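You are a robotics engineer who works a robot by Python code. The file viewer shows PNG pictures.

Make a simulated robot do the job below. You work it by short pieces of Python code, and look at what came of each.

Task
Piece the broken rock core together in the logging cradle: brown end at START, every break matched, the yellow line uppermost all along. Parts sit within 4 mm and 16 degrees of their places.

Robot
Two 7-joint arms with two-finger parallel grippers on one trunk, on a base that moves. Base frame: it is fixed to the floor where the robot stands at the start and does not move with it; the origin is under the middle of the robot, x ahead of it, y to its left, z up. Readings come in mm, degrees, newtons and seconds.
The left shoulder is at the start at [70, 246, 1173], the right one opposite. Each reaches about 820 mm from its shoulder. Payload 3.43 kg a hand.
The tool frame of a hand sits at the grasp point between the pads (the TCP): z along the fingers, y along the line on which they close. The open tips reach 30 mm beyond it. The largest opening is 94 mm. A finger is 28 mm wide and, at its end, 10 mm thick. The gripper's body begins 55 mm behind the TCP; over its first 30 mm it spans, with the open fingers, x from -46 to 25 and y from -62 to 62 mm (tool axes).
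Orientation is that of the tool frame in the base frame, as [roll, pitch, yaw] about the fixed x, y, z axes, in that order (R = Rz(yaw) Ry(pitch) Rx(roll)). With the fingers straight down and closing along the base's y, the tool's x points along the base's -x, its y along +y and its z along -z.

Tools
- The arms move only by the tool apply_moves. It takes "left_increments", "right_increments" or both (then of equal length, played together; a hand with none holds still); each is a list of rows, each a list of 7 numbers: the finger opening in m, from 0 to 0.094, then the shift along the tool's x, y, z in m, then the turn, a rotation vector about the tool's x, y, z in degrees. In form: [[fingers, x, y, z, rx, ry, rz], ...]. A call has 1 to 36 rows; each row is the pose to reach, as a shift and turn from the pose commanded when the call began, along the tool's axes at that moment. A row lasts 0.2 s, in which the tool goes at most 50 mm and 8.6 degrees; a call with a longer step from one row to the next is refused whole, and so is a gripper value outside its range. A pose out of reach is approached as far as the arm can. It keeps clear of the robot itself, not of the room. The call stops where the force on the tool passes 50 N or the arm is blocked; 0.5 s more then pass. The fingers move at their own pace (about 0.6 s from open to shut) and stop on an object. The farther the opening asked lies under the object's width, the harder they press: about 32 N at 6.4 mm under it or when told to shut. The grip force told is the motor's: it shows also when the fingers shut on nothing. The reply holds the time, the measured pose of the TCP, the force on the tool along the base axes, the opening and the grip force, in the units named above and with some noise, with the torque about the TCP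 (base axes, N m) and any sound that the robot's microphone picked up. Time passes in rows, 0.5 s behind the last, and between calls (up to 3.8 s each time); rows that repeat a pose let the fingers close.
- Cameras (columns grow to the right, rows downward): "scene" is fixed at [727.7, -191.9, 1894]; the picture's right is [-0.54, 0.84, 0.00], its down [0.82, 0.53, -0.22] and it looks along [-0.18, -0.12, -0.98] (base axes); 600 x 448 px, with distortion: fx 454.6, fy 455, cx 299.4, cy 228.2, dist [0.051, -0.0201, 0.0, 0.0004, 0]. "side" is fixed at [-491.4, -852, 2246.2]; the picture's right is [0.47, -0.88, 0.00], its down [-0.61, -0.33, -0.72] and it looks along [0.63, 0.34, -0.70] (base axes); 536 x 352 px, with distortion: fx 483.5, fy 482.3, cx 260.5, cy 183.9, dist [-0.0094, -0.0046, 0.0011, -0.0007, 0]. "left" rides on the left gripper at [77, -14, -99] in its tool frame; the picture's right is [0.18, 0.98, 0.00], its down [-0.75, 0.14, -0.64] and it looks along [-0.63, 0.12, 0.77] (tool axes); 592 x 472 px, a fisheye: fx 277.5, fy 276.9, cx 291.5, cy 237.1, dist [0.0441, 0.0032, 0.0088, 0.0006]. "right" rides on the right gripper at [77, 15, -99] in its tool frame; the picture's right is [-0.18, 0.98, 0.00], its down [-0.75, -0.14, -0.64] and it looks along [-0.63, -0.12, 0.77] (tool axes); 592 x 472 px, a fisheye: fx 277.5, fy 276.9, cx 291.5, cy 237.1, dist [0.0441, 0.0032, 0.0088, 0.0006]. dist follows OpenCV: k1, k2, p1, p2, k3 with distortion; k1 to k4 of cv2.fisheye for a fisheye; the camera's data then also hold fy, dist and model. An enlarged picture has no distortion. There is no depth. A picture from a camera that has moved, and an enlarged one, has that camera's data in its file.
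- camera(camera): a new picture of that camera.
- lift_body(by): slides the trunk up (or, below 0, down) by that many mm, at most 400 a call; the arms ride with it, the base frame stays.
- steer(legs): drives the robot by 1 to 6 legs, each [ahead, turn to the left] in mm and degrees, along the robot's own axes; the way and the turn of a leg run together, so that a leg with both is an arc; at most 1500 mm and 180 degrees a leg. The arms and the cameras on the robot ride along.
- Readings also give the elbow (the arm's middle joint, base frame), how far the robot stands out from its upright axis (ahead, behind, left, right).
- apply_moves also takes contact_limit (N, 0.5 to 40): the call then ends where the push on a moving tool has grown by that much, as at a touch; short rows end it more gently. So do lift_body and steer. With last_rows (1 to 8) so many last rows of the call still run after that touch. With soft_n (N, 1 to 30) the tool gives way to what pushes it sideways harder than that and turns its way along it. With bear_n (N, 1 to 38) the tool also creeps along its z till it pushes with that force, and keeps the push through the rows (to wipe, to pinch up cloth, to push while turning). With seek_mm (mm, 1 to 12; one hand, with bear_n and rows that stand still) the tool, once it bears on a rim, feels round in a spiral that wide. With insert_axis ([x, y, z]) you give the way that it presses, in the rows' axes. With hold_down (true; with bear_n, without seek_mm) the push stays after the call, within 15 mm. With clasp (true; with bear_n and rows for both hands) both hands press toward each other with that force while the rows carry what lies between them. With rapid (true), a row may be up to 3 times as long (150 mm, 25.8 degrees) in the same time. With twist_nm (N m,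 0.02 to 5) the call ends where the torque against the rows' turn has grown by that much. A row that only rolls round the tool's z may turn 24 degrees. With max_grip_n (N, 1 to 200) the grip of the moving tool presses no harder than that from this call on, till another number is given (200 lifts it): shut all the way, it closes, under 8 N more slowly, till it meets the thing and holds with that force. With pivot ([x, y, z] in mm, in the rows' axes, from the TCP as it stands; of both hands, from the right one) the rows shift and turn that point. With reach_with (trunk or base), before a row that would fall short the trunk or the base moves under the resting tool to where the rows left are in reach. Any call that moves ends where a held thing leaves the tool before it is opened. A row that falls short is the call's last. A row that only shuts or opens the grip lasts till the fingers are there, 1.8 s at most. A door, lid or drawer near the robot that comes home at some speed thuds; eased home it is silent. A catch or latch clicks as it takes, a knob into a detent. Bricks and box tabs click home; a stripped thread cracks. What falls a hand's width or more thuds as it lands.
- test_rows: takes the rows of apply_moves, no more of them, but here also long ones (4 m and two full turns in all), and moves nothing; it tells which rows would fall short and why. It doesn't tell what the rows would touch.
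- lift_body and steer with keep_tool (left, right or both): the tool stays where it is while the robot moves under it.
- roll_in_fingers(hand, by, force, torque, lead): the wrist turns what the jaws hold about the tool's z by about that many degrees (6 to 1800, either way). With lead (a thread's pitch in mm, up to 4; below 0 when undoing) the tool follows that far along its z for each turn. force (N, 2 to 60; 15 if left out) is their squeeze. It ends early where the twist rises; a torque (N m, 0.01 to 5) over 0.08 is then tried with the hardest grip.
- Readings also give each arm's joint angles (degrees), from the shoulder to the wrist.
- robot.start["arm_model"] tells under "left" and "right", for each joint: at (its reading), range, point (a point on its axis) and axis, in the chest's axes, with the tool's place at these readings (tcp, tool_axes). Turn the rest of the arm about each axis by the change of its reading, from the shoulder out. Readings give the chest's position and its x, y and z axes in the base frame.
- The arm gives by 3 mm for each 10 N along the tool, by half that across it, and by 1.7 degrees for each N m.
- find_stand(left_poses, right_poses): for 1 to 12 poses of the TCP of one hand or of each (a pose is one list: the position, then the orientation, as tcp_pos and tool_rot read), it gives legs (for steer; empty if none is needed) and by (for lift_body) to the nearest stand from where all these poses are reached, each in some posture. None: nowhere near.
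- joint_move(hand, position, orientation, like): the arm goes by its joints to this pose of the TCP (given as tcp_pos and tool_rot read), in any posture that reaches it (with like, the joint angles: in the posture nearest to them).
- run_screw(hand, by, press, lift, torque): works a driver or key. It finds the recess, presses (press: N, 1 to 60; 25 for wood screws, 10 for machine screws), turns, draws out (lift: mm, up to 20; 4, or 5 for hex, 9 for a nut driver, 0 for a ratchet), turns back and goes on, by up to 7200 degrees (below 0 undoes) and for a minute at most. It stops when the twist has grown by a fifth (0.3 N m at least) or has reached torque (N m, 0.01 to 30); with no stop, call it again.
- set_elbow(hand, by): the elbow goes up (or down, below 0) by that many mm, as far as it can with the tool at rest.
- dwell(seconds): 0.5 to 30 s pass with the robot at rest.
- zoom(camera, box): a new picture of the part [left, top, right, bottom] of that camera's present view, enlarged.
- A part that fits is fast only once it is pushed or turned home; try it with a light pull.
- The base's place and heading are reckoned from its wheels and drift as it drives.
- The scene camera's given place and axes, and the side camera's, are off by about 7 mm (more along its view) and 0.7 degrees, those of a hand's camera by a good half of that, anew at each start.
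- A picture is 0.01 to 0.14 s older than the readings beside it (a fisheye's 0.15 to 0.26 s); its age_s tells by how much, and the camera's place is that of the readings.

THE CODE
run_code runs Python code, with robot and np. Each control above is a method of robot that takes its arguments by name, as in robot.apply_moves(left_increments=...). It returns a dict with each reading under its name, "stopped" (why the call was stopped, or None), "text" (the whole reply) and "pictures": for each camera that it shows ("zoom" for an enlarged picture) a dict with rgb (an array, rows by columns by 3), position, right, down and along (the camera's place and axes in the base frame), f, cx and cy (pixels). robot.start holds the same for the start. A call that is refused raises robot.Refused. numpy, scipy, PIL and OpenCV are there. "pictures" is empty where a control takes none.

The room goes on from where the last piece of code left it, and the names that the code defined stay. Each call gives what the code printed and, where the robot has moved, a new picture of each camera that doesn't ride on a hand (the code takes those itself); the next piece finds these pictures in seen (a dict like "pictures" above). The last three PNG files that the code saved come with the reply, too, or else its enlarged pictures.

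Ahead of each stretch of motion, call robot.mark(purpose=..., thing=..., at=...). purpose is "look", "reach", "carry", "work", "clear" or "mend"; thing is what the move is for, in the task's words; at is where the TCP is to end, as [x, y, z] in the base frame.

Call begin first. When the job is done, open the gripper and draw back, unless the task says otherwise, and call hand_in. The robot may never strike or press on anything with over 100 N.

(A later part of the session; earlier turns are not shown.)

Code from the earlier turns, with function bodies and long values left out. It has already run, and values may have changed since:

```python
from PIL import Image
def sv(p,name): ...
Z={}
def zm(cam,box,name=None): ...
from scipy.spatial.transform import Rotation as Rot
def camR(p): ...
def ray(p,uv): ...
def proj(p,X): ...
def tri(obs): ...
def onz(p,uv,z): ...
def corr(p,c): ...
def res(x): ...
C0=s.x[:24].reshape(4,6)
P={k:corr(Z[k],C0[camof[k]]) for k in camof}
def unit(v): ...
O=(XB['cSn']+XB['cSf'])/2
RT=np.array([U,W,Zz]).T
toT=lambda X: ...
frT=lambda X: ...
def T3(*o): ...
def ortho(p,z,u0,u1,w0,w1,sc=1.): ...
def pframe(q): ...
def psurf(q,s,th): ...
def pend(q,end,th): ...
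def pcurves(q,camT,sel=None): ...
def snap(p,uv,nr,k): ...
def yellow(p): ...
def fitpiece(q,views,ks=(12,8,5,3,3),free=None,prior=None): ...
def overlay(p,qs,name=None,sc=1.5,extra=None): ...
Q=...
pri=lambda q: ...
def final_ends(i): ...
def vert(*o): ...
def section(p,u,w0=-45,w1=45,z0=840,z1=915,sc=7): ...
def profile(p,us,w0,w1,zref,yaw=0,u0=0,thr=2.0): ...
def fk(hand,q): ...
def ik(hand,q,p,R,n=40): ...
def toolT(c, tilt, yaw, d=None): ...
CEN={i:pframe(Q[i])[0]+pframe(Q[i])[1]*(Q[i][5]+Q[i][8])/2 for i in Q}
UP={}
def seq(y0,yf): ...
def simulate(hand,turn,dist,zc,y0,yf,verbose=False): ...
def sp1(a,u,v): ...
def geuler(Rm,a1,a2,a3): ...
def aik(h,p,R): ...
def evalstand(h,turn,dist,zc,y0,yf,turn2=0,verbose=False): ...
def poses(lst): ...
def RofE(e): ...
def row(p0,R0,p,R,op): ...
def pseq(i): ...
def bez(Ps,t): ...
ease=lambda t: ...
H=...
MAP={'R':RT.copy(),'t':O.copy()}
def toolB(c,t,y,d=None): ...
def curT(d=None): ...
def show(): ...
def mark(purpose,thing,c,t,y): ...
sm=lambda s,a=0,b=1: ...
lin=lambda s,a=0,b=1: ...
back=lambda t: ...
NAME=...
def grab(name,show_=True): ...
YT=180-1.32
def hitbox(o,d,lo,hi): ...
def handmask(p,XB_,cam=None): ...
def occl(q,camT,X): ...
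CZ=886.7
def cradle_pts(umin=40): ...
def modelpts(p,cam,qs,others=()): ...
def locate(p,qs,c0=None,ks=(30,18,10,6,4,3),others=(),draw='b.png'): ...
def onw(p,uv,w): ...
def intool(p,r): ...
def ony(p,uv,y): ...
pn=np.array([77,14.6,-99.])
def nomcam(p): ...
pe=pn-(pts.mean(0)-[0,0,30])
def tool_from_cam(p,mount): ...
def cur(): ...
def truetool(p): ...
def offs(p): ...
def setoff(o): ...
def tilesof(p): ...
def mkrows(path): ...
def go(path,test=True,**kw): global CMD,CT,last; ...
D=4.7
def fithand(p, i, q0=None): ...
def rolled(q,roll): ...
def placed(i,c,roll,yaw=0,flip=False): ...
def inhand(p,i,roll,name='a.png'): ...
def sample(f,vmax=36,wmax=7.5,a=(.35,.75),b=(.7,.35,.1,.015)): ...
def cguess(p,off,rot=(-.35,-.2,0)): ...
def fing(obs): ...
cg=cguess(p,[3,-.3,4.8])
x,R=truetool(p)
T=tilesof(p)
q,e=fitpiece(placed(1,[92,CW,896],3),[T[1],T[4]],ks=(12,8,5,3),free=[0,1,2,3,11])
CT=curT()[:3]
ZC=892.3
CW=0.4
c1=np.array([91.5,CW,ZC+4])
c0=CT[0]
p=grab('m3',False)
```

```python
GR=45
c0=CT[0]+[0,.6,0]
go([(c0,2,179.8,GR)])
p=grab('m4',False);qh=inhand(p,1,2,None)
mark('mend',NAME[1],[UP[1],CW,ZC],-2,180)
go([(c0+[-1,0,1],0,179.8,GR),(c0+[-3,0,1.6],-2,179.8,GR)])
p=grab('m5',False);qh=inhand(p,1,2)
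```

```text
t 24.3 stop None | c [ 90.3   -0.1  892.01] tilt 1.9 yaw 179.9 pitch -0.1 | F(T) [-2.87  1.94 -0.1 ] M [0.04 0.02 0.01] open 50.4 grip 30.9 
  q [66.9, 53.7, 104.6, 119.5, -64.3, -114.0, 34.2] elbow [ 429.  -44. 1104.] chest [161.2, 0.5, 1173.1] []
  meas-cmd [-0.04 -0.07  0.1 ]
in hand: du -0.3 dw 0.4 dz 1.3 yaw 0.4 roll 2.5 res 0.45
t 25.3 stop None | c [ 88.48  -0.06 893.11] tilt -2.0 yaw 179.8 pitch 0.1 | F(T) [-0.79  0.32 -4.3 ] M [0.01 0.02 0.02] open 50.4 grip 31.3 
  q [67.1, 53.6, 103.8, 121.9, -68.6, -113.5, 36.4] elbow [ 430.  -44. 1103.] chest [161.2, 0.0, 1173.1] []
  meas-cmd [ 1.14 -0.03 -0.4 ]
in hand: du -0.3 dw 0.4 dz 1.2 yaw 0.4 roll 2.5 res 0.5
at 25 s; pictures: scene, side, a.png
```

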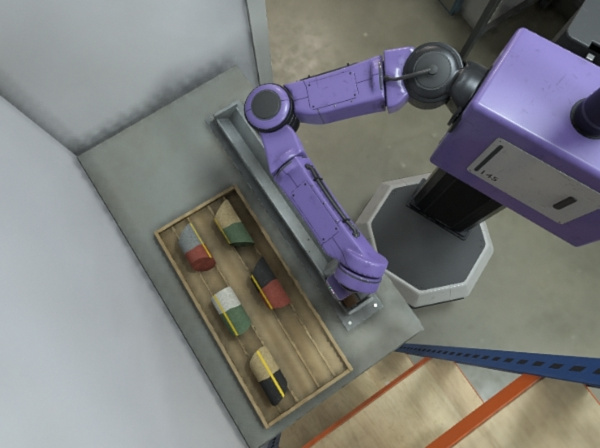

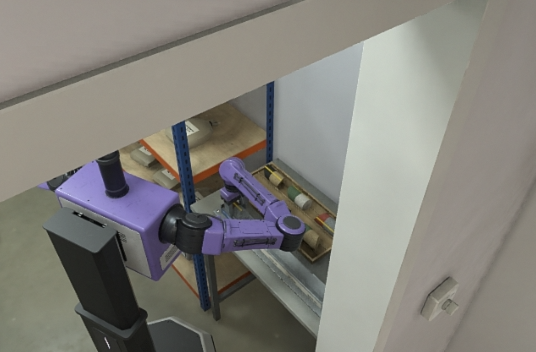

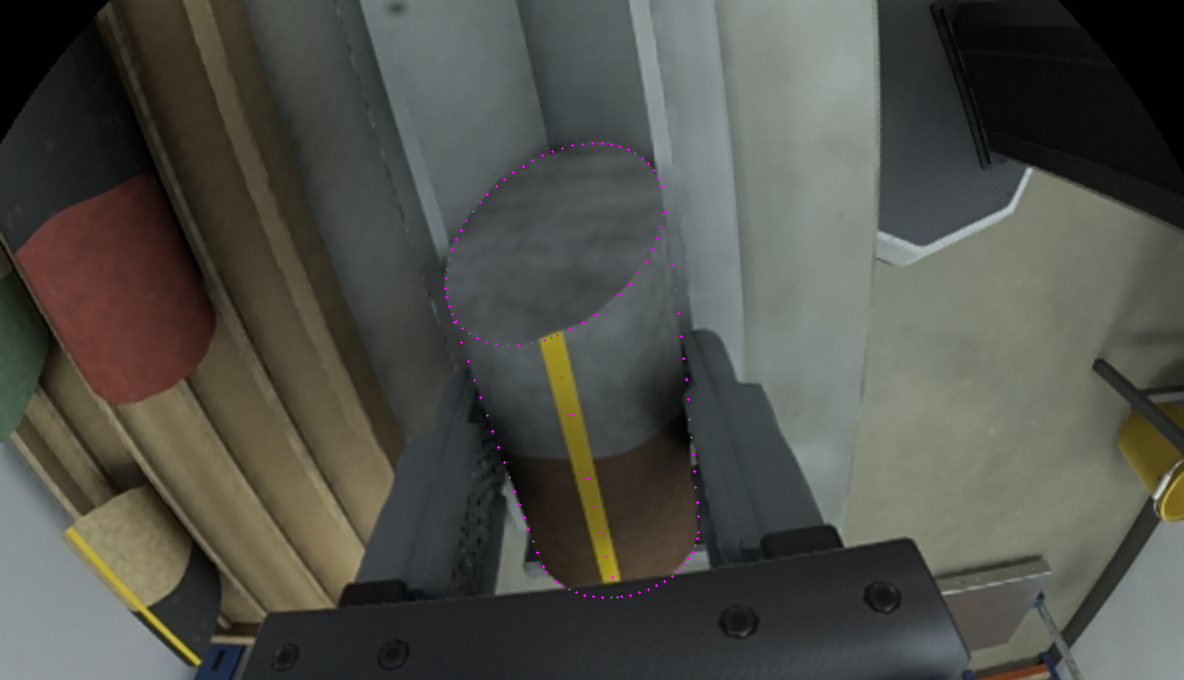

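```python
c0=CT[0]
go([(c0+[-h,0,-min(h*.15,.4)],-2,179.8,GR) for h in (1.5,3,4,5,6,7,8,9)],contact_limit=4)
p=grab('m6',False);qh=inhand(p,1,2)
Z['D6']=zm('side',[215,190,260,220],'b.png');Z['S6']=zm('scene',[300,250,400,325],'c.png')
```

```text
t 27.6 stop stopped in row 8 (right hand): the force on the tool changed by as much as was asked; the commanded pose now lies on the row's line, as far along as the tool got | c [ 82.09  -0.39 892.55] tilt -2.1 yaw 179.8 pitch -0.1 | F(T) [ 0.26 -0.87  0.1 ] M [-0.01 -0.06 -0.03] open 50.4 grip 31.3 
  q [67.8, 52.3, 103.1, 120.9, -68.6, -113.6, 36.8] elbow [ 419.  -42. 1105.] chest [160.7, 0.2, 1173.1] []
  meas-cmd [0. 0. 0.]
in hand: du -0.3 dw 0.4 dz 1.3 yaw 0.4 roll 2.5 res 0.49
at 28 s; pictures: scene, side, a.png, b.png, c.png
```

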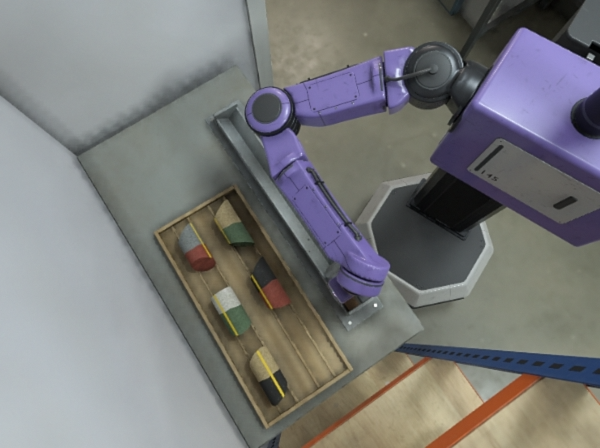

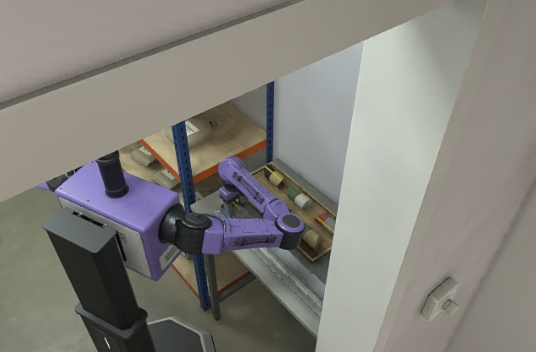

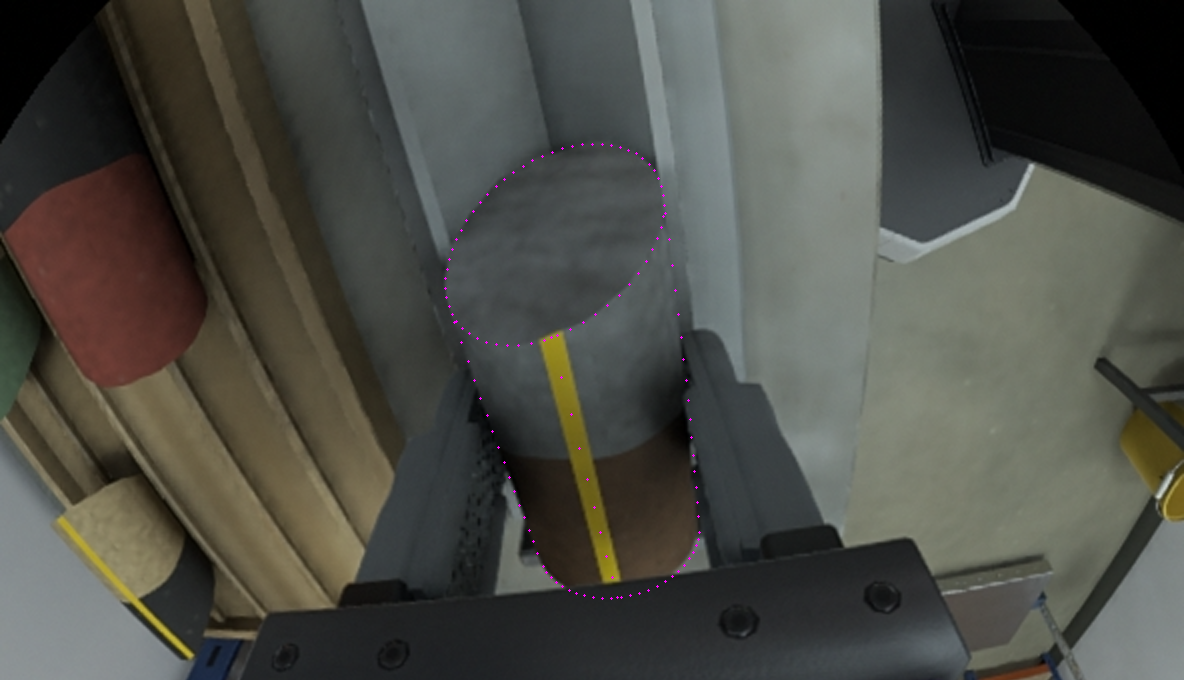

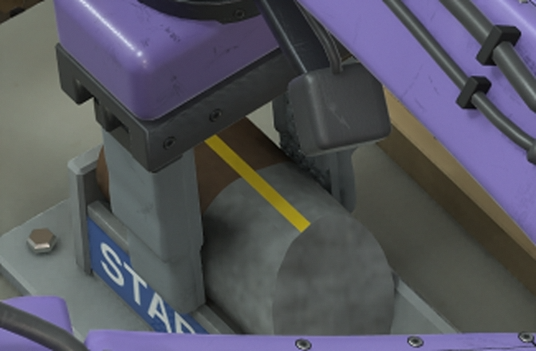

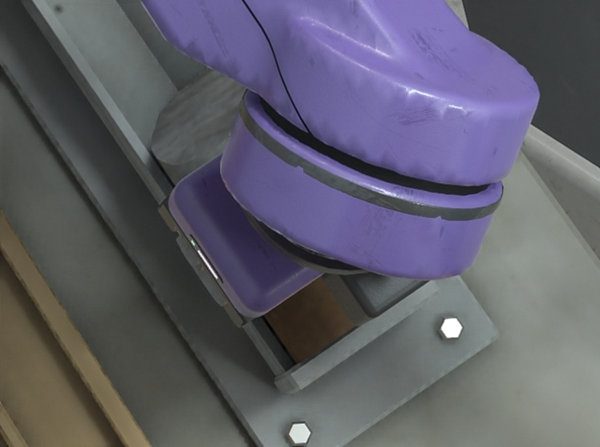

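```python
def release(i,op=60):
    mark('clear',NAME[i],*CT);go([(*CT,op)])
def reach(i,tilt,yaw=YT,gap=16,op0=60,op=60):
    c0,t0,y0=CT;c1=CEN[i]+back(tilt)*gap;mark('reach',NAME[i],CEN[i],tilt,yaw)
    path=sample(lambda s:(bez([c0,c0+back(t0)*50,c0+[0,0,85],c1+back(tilt)*85+[0,0,15],c1+back(tilt)*45,c1],s),t0+(tilt-t0)*sm(s,.1,.88),y0+(yaw-y0)*lin(s,.2,.8),op0+(op-op0)*s))
    go(path)
def look(name,i,roll,pic='a.png'):
    p=grab(name,False);q=inhand(p,i,roll,pic)
    c,t,y,_=curT();R=Rot.from_euler('x',-t,degrees=True)*Rot.from_euler('z',y-180,degrees=True);dv=R.apply([q[0],q[1],q[2]-1000])
    print('piece at',c+dv,'roll %.1f'%(t+q[11]*np.cos(np.radians(y-180))));return q,dv
def inhand(p,i,roll,name='a.png',dz=0,ks=(24,14,8,5,3)):
    vs=fithand(p,i);best=None
    for z in np.atleast_1d(dz if dz else DZ):
        q0=placed(i,[0,0,1000+z],roll)
        q,e=fitpiece(q0,vs[:2],ks=ks,free=[0,1,2,3,6,7,9,10,11],prior=lambda q:np.r_[(q[[6,7,9,10]]-rolled(q0,q[11])[[6,7,9,10]])/.005])
        print('in hand: du %.1f dw %.1f dz %.1f yaw %.1f roll %.1f'%(q[0],q[1],q[2]-1000,q[3],q[11]),'res',round(e,2))
        if best is None or e<best[1]: best=(q,e)
    q=best[0]
    if name: Image.fromarray(overlay(vs[2],[q],sc=2)[:680]).save(name)
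    return q
release(1);reach(2,-28)
DZ=-16;q,dv=look('h2',2,-32)
Z['S6']=zm('scene',[300,250,400,325]);P['S6']=corr(Z['S6'],C0[0])
PL={};PL[1],e=fitpiece(placed(1,[83.5,.6,897],0),[P['S6']],ks=(8,5,3),free=[0,1,3,11]);print(PL[1],e);overlay(P['S6'],[PL[1]],'b.png');
```

```text
t 28.3 stop None | c [ 80.62   1.02 893.81] tilt -2.1 yaw 179.9 pitch -0.1 | F(T) [ 0.43 -0.25  0.3 ] M [ 0.01  0.02 -0.03] open 59.7 grip 0.0 
  q [68.0, 52.1, 103.1, 120.7, -68.4, -113.7, 36.9] elbow [ 419.  -42. 1102.] chest [160.8, 0.3, 1173.1] []
  meas-cmd [-1.46  1.41  1.26]
t 31.8 stop None | c [345.74 230.44 890.67] tilt -27.8 yaw 178.9 pitch -0.1 | F(T) [-0.48  0.12  0.3 ] M [-0.01 -0.03  0.03] open 59.7 grip 0.0 
  q [66.3, 84.9, 101.1, 102.8, -97.1, -68.6, -21.1] elbow [ 543. -137. 1156.] chest [160.9, 0.1, 1172.9] []
  meas-cmd [-0.17  0.08  1.54]
code11:21: RuntimeWarning: invalid value encountered in arccos
  v=camT-c; d=np.hypot(v@n,v@z); t0=np.arctan2(v@n,v@z); da=np.arccos(q[4]/d)
in hand: du 5.4 dw -1.4 dz -8.6 yaw 0.2 roll -34.1 res 0.4
piece at [351.15 233.12 882.36] roll -61.9
[ 82.22   0.59 897.     0.04  25.9  -47.74  -0.01  -0.01  47.74  -0.2   -0.54  -0.41] 0.48942120983450443
at 32 s; pictures: scene, side, a.png, b.png
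```

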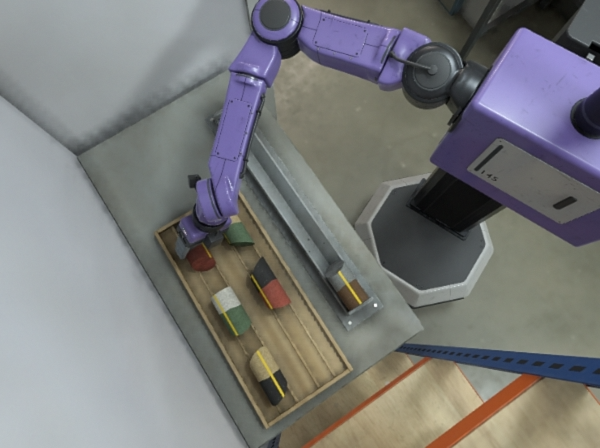

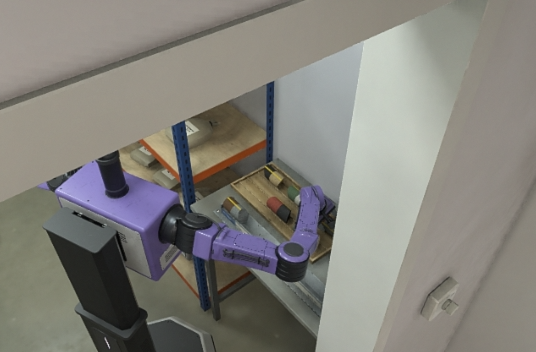

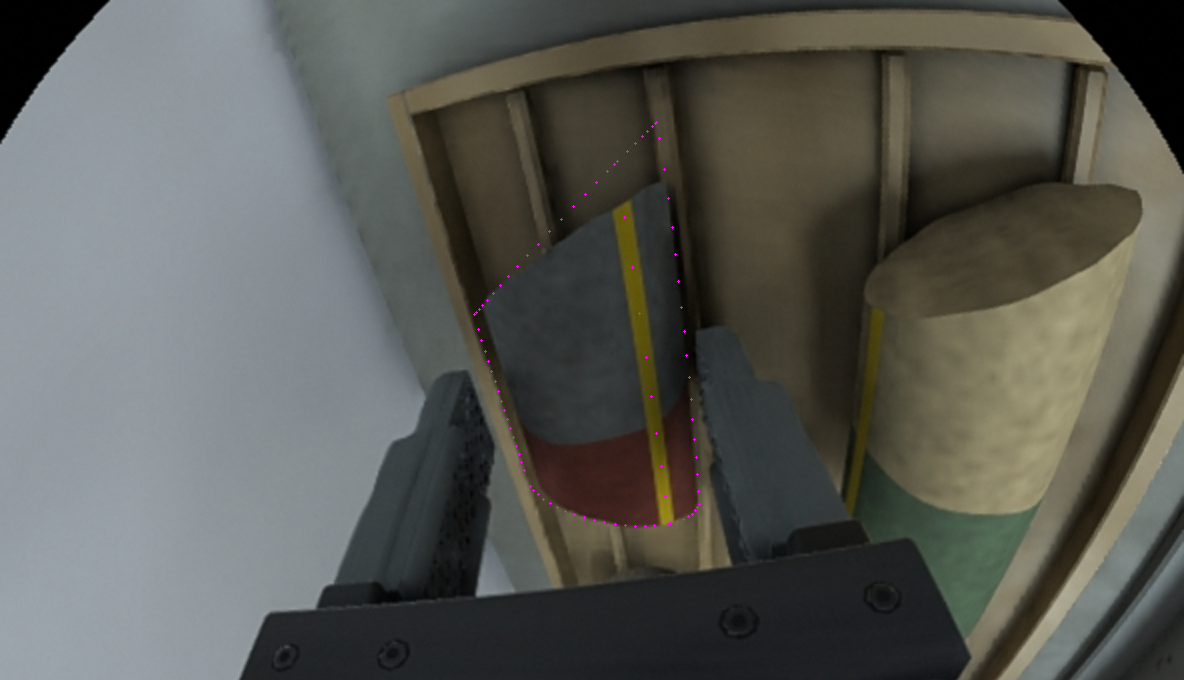

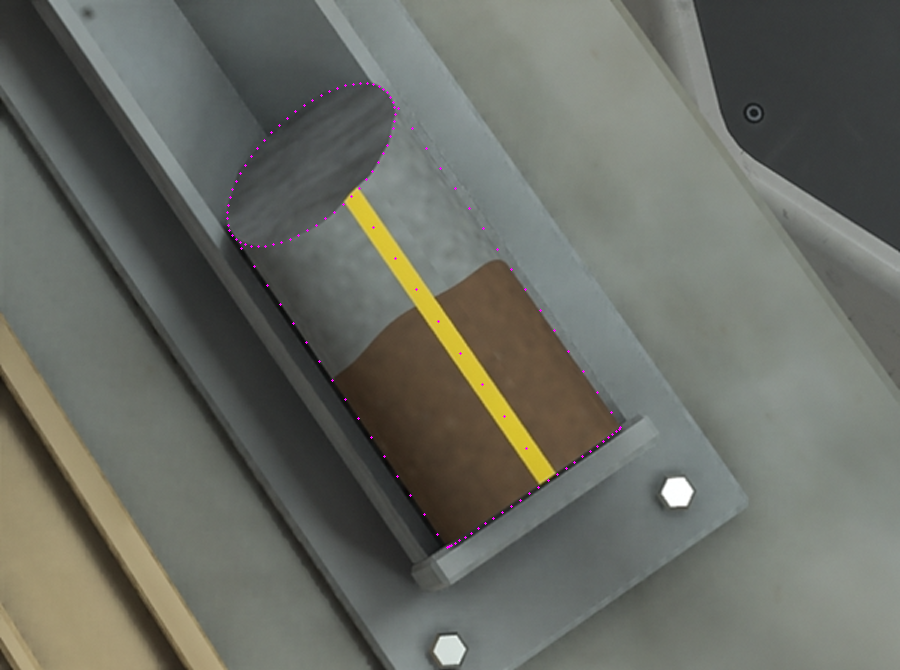

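```python
p=H['h2'];cg=cguess(p,[4.1,0.1,5.8])
locate(p,Q,c0=cg,ks=(18,10,6,4,3));print(offs(p));x,R=truetool(p);print('true c',x+R[:,2]*(30-D),'want',CEN[2])
DZ=[-13,-16,-19];q=inhand(p,2,-32,ks=(10,6,4,3))
```

```text
n 160 med 0.42 c [-0.07 -5.38  3.88 -0.36 -0.22  0.35] shift T [ 1.63  2.77 -5.8 ] rot T [ 0.02  0.52 -0.19]
[ 0.32 -1.67  5.81]
true c [349.52 232.21 890.65] want [345.91 237.87 875.  ]
in hand: du 3.8 dw -1.4 dz -8.6 yaw 0.2 roll -34.1 res 0.36
in hand: du 3.7 dw -1.0 dz -10.0 yaw 0.4 roll -35.5 res 0.22
in hand: du 3.5 dw -0.7 dz -11.0 yaw 0.3 roll -36.4 res 0.17
at 32 s; pictures: b.png, a.png
```

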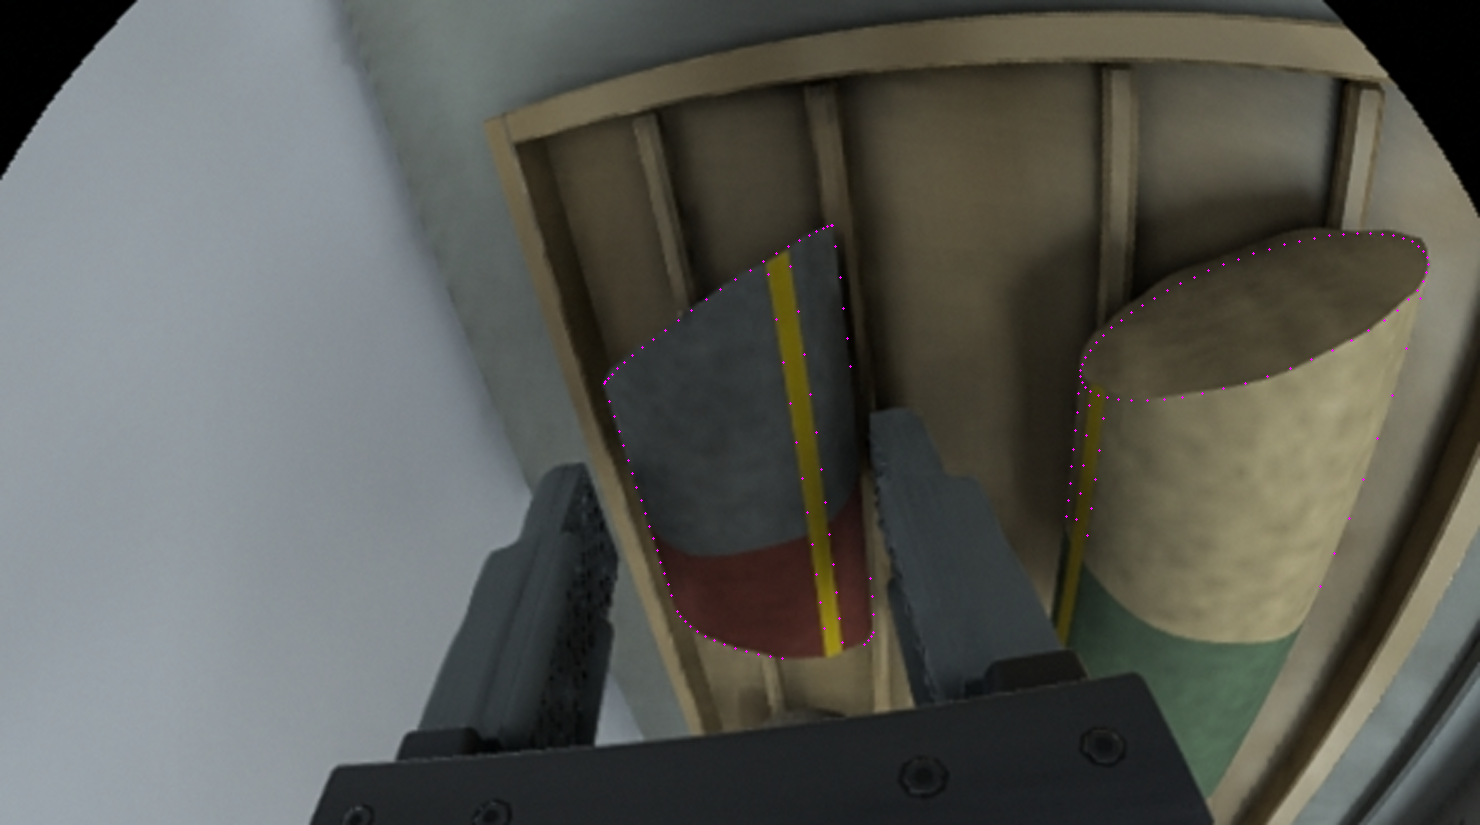

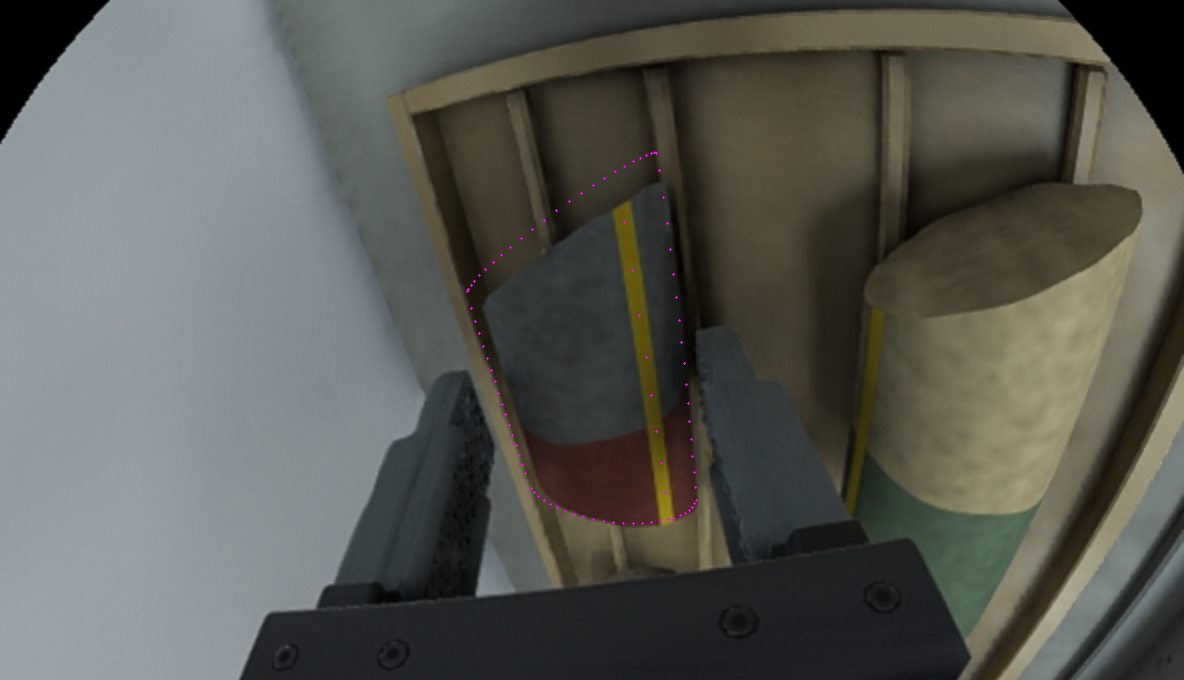

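```python
def setoff(o):
    global CT
    old=(MAP['t']-O)@RT;MAP['t']=O+RT@np.array(o,float);CT=(CT[0]+old-np.array(o,float),CT[1],CT[2])
OFF=lambda:(MAP['t']-O)@RT
def loc(name,qs=None,others=(),ks=(14,8,5,3,3),draw='b.png',off=None):
    p=grab(name,False);locate(p,Q if qs is None else qs,c0=cguess(p,OFF() if off is None else off),ks=ks,others=others,draw=draw);x,R=truetool(p);c=x+R[:,2]*(30-D);print('offs',offs(p),'true c',c);return c
def goin(c1,op=58):
    c0,t,y=CT;go([(bez([c0,c1+back(t)*6,c1],s),t,y,op) for s in (.35,.75,.96,1)])
def rel(c,ax):
    t=curT()[1];v=Rot.from_euler('x',t,degrees=True).apply(ax-c);print('piece rel. hand du,dw,dz',v,'depth',round(D+v[2],1));return v
setoff([0.3,-1.7,5.8])
goin(CEN[2]+back(-28)*1.3,op=57)
c=loc('g2');rel(c,CEN[2]);
```

```text
t 32.8 stop None | c [346.56 236.74 876.53] tilt -27.8 yaw 178.8 pitch -0.1 | F(T) [-1.2 -0.5  1. ] M [-0.07 -0.02  0.03] open 56.9 grip 0.0 
  q [65.8, 83.1, 100.1, 100.9, -98.6, -67.1, -20.9] elbow [ 536. -133. 1151.] chest [160.6, 0.2, 1173.0] []
  meas-cmd [ 0.65 -0.52  0.38]
n 133 med 0.46 c [-0.98 -3.61  3.14 -0.43 -0.19  0.13] shift T [ 0.95  2.92 -3.8 ] rot T [ 0.15  0.46 -0.01]
offs [ 1.12 -1.81  3.72] true c [345.74 236.85 878.61]
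piece rel. hand du,dw,dz [ 0.17 -0.78 -3.67] depth 1.0
at 33 s; pictures: scene, side, b.png
```

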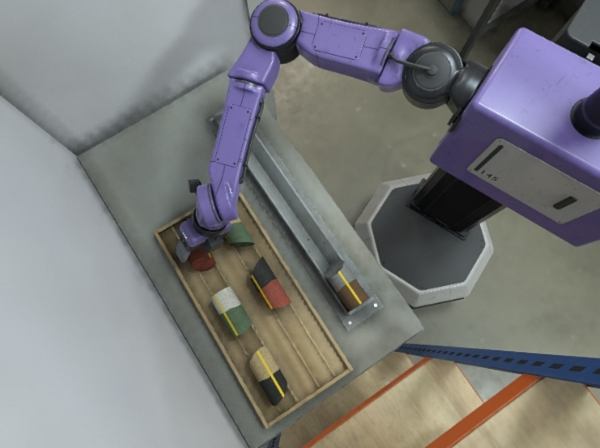

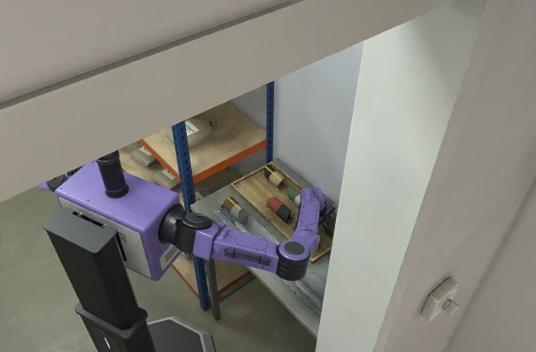

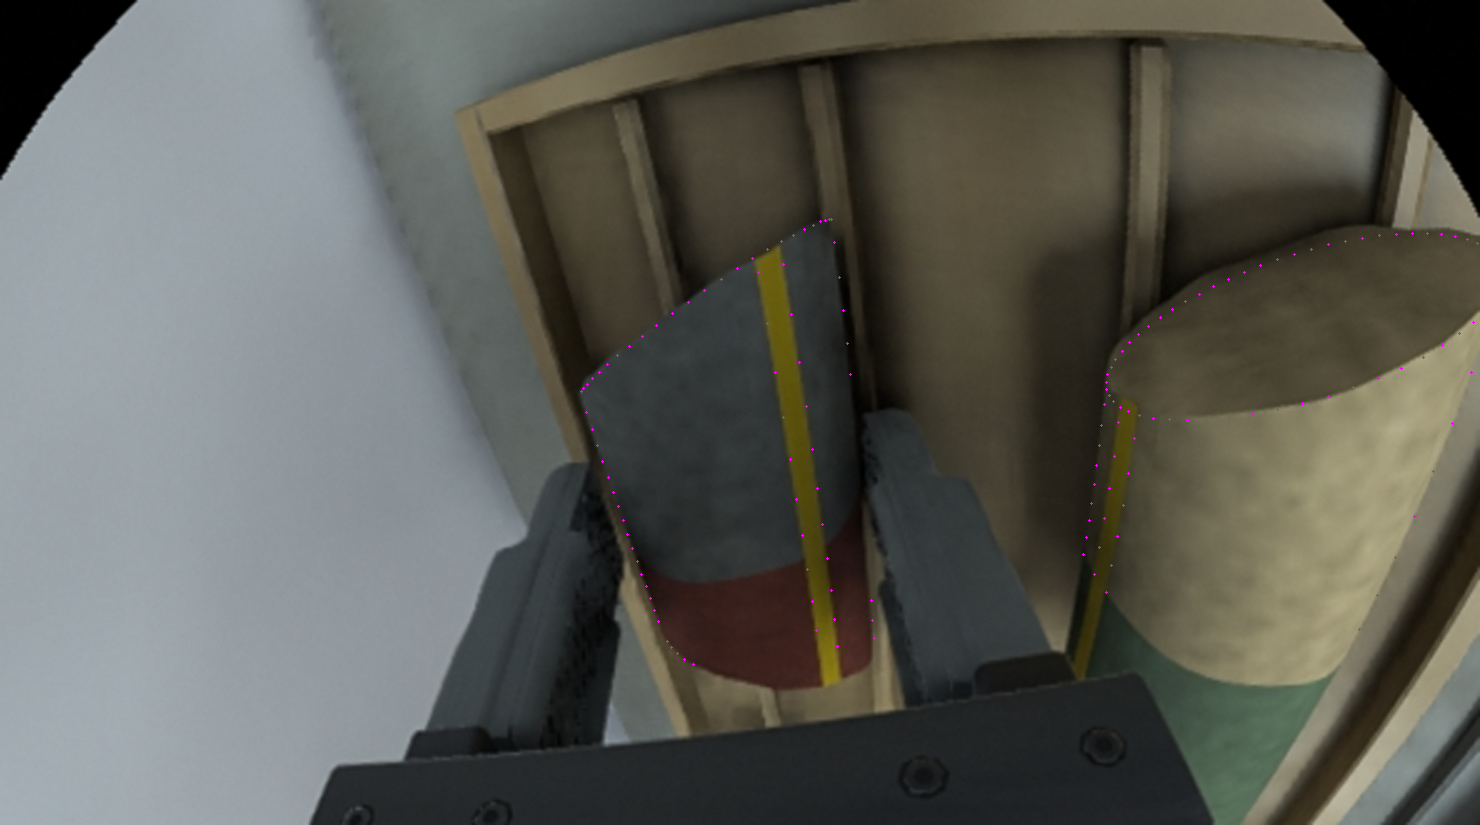

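```python
go([(CT[0]+[0,-.2,0],-28,YT,GR)])
c=loc('g2b');rel(c,CEN[2]);
```

```text
t 33.7 stop None | c [346.44 236.42 877.58] tilt -27.9 yaw 178.7 pitch -0.0 | F(T) [0.54 0.77 0.8 ] M [-0.04 -0.08  0.04] open 50.8 grip 25.9 
  q [65.9, 83.2, 100.1, 100.9, -98.6, -66.8, -21.1] elbow [ 536. -133. 1151.] chest [160.6, 0.2, 1172.9] []
  meas-cmd [ 0.53 -0.64  1.43]
n 120 med 0.85 c [-0.14 -7.14  6.73 -0.89 -0.21  1.19] shift T [ 1.17  4.47 -8.65] rot T [-0.41  1.37 -0.46]
offs [ 1.95 -2.99  8.01] true c [344.78 237.71 875.37]
piece rel. hand du,dw,dz [ 1.13 -0.03 -0.4 ] depth 4.3
at 34 s; pictures: scene, side, b.png
```

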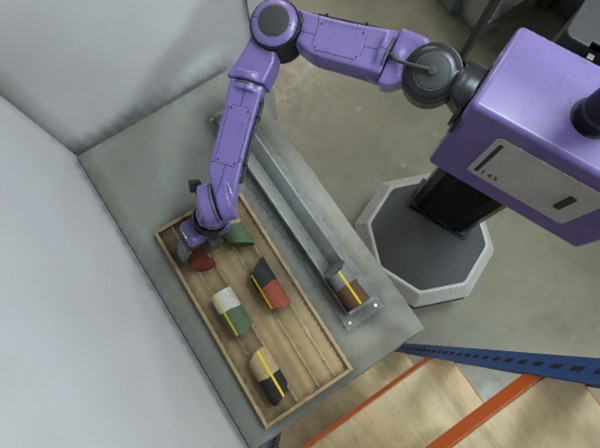

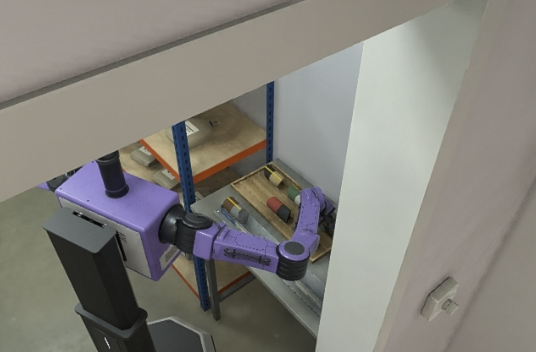

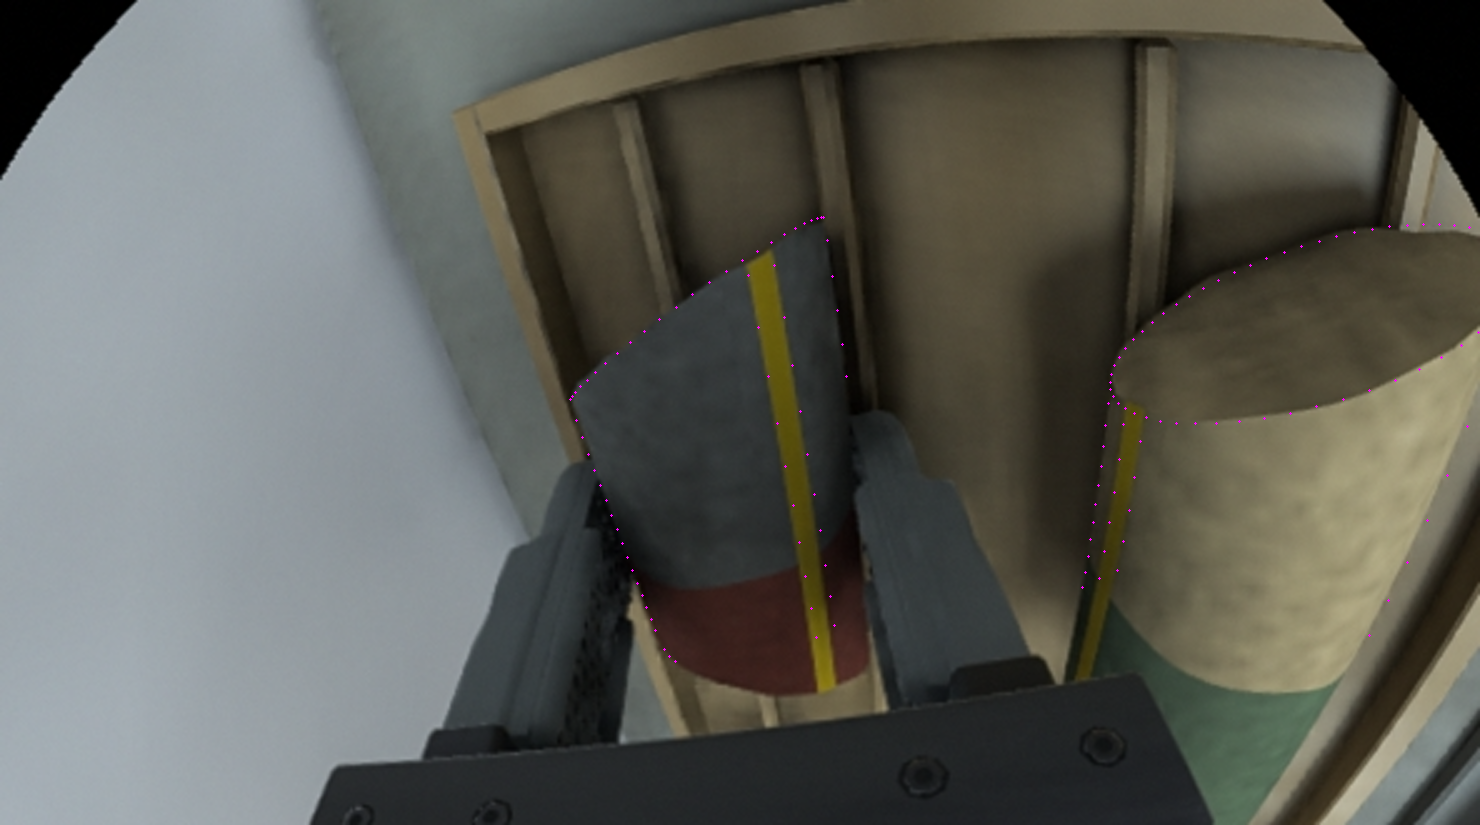

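```python
print(onz(nomcam(H['g2b']),(296,288),-55))
def handmask(p,XB_,cam=None):
    r=p['r'];R=RofE(r['right_tool_rot']);o=pe;cam=p['position'] if cam is None else cam
    d=(XB_-cam)@R;h=r['right_opening']/2;m=hitbox(o,d,[-50,-66,-140],[BX,66,-55])
    for lo,hi in [([-15,h-.5,-55],[15,h+12,31]),([-17,h-.5,-55],[17,h+19,4])]:
        m|=hitbox(o,d,lo,hi)|hitbox(o,d,[lo[0],-hi[1],lo[2]],[hi[0],-lo[1],hi[2]])
    return ~m
BX=onz(nomcam(H['g2b']),(296,285),-55)[0]+pe[0]-pn[0]
p=grab('g2c',False);DZ=[-1.5];q=inhand(p,2,-32,ks=(14,8,5,3))
def roll_in_tray(i,t1,dz,lift=2.6):
    c0,t0,y=CT;ax=c0+back(t0)*dz;mark('work',NAME[i]+' (roll the yellow line up)',ax-back(t1)*dz,t1,y)
    n=int(np.ceil(abs(t1-t0)/7.2));ts=[t0]+list(t0+(t1-t0)*np.arange(1,n+1)/n)+[t1];hs=[lift*.8]+[lift]*(n-1)+[lift*.7,0]
    go([(ax-back(t)*dz+[0,0,h],t,y,GR) for t,h in zip(ts,hs)]);return ax
if q[2]-1000>-3:
    ax=roll_in_tray(2,12,q[2]-1000)
    p=grab('g2d',False);q=inhand(p,2,-32,ks=(14,8,5,3))
```

```text
[ 24.46   5.82 -55.  ]
in hand: du -0.1 dw 0.5 dz -2.6 yaw 0.1 roll -32.0 res 0.38
t 35.7 stop None | c [346.68 236.34 877.06] tilt 12.1 yaw 178.9 pitch 0.1 | F(T) [-1.17 -1.36 -0.4 ] M [0.04 0.16 0.07] open 50.8 grip 26.1 
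  q [75.0, 55.9, 101.4, 53.9, -52.5, -117.4, -29.2] elbow [ 433.  -41. 1132.] chest [160.3, 0.2, 1173.3] []
  meas-cmd [ 0.77 -2.47  0.67]
in hand: du -0.2 dw 0.5 dz -2.6 yaw 0.1 roll -31.8 res 0.46
at 36 s; pictures: scene, side, a.png
```

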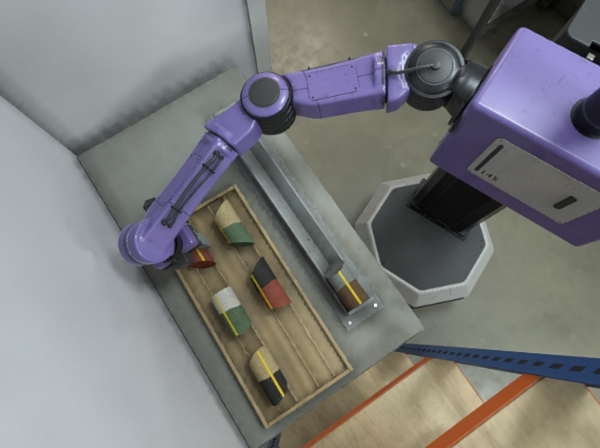

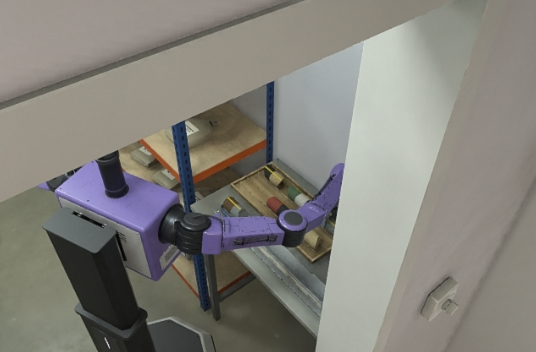

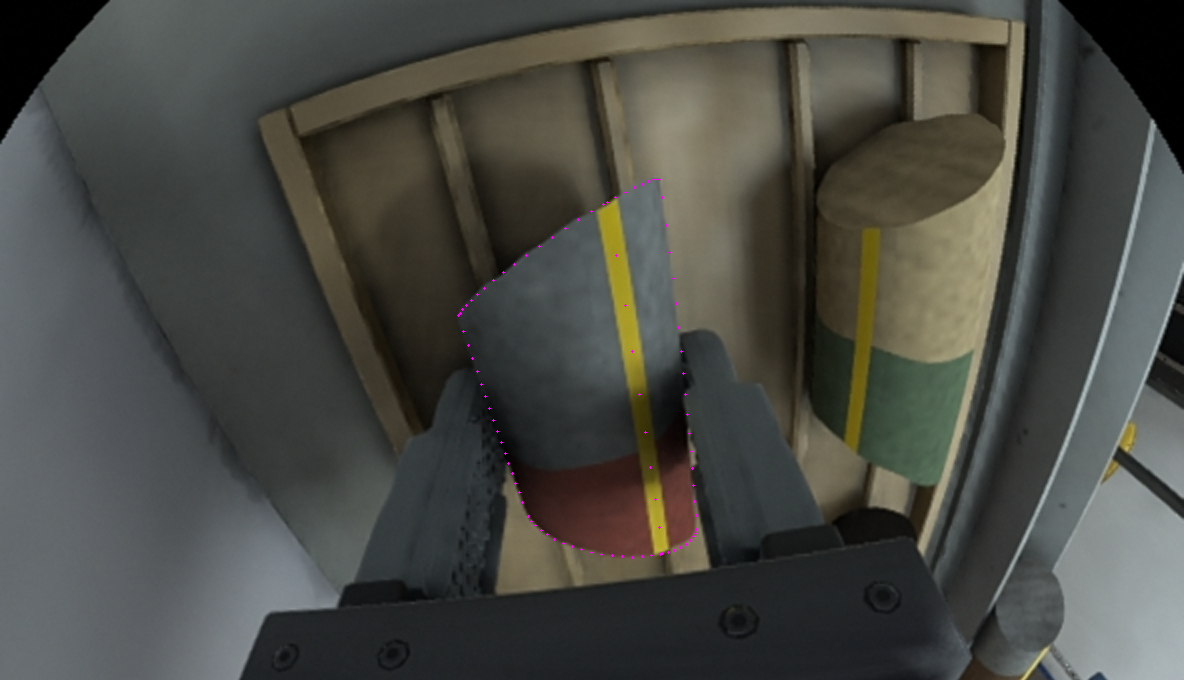

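```python
def regrip(i,ax,t1,dz1,op=60):
    c0,t0,y=CT;c1=ax-back(t1)*dz1;mark('reach',NAME[i],c1,t1,y)
    n=int(np.ceil(abs(t1-t0)/7.8));fs=list(np.arange(1,n+1)/n*.985)+[1]
    go([(c0,t0,y,op)]+[(c0+(c1-c0)*f,t0+(t1-t0)*f,y,op if f<.9 else 57) for f in fs])
regrip(2,ax+[0,.4,0],-20,1.6)
p=grab('g2e',False);DZ=[1.5];q=inhand(p,2,0,ks=(14,8,5,3))
```

```text
t 38.5 stop None | c [347.14 239.29 874.46] tilt -20.1 yaw 178.5 pitch -0.0 | F(T) [0.05 0.13 0.7 ] M [-0.02  0.05 -0.02] open 56.9 grip 0.2 
  q [68.7, 78.9, 99.7, 93.9, -87.5, -74.9, -25.2] elbow [ 522. -115. 1146.] chest [160.6, 0.4, 1173.3] []
  meas-cmd [1.23 0.07 2.11]
in hand: du 1.5 dw -1.7 dz 2.0 yaw 0.3 roll -9.8 res 0.46
at 38 s; pictures: scene, side, a.png
```

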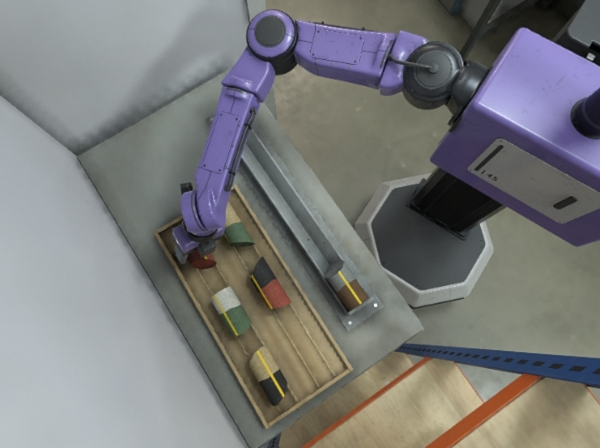

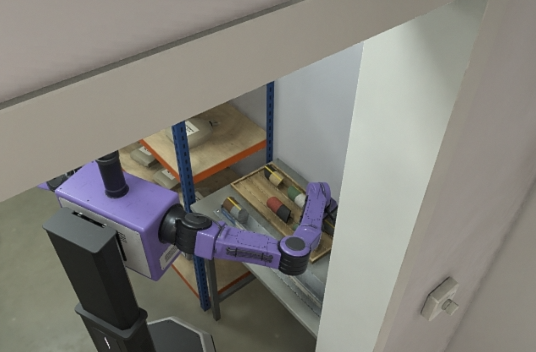

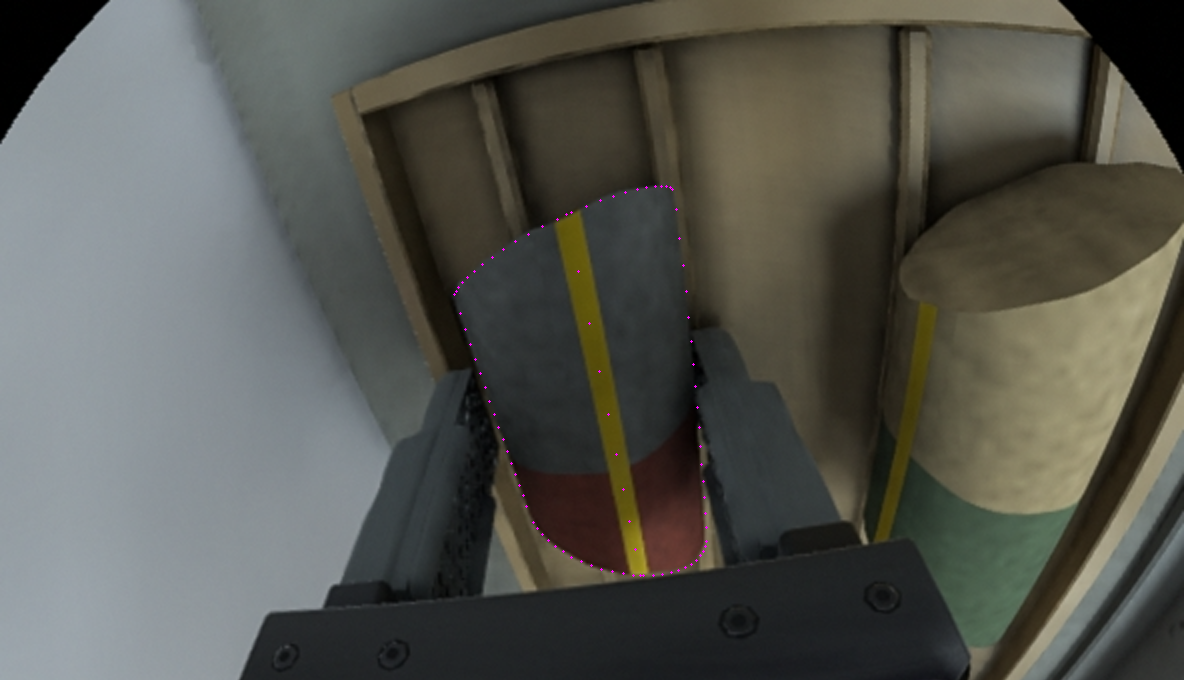

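```python
def axis_cmd(q):
    c,t,y=CT;R=Rot.from_euler('x',-t,degrees=True)*Rot.from_euler('z',y-180,degrees=True);return c+R.apply([q[0],q[1]-.35,q[2]-1000])
ax=axis_cmd(q);print(ax)
t=-25;c=ax+back(t)*0.3-[.7,0,0]
go([(c,t,YT,57),(c,t,YT,44)])
p=grab('g2f',False);DZ=[-.3];q=inhand(p,2,-5,ks=(14,8,5,3))
```

```text
[347.33 236.56 873.52]
t 39.6 stop None | c [345.54 235.59 875.78] tilt -24.8 yaw 178.8 pitch 0.2 | F(T) [-0.32 -0.02  3.3 ] M [-0.12 -0.01  0.02] open 51.0 grip 31.7 
  q [67.7, 81.9, 98.8, 98.6, -94.2, -69.4, -23.1] elbow [ 531. -126. 1154.] chest [160.3, 0.6, 1173.3] []
  meas-cmd [-1.09 -0.84  1.98]
in hand: du 1.2 dw 0.5 dz 1.0 yaw 0.3 roll -8.2 res 0.5
at 40 s; pictures: scene, side, a.png
```

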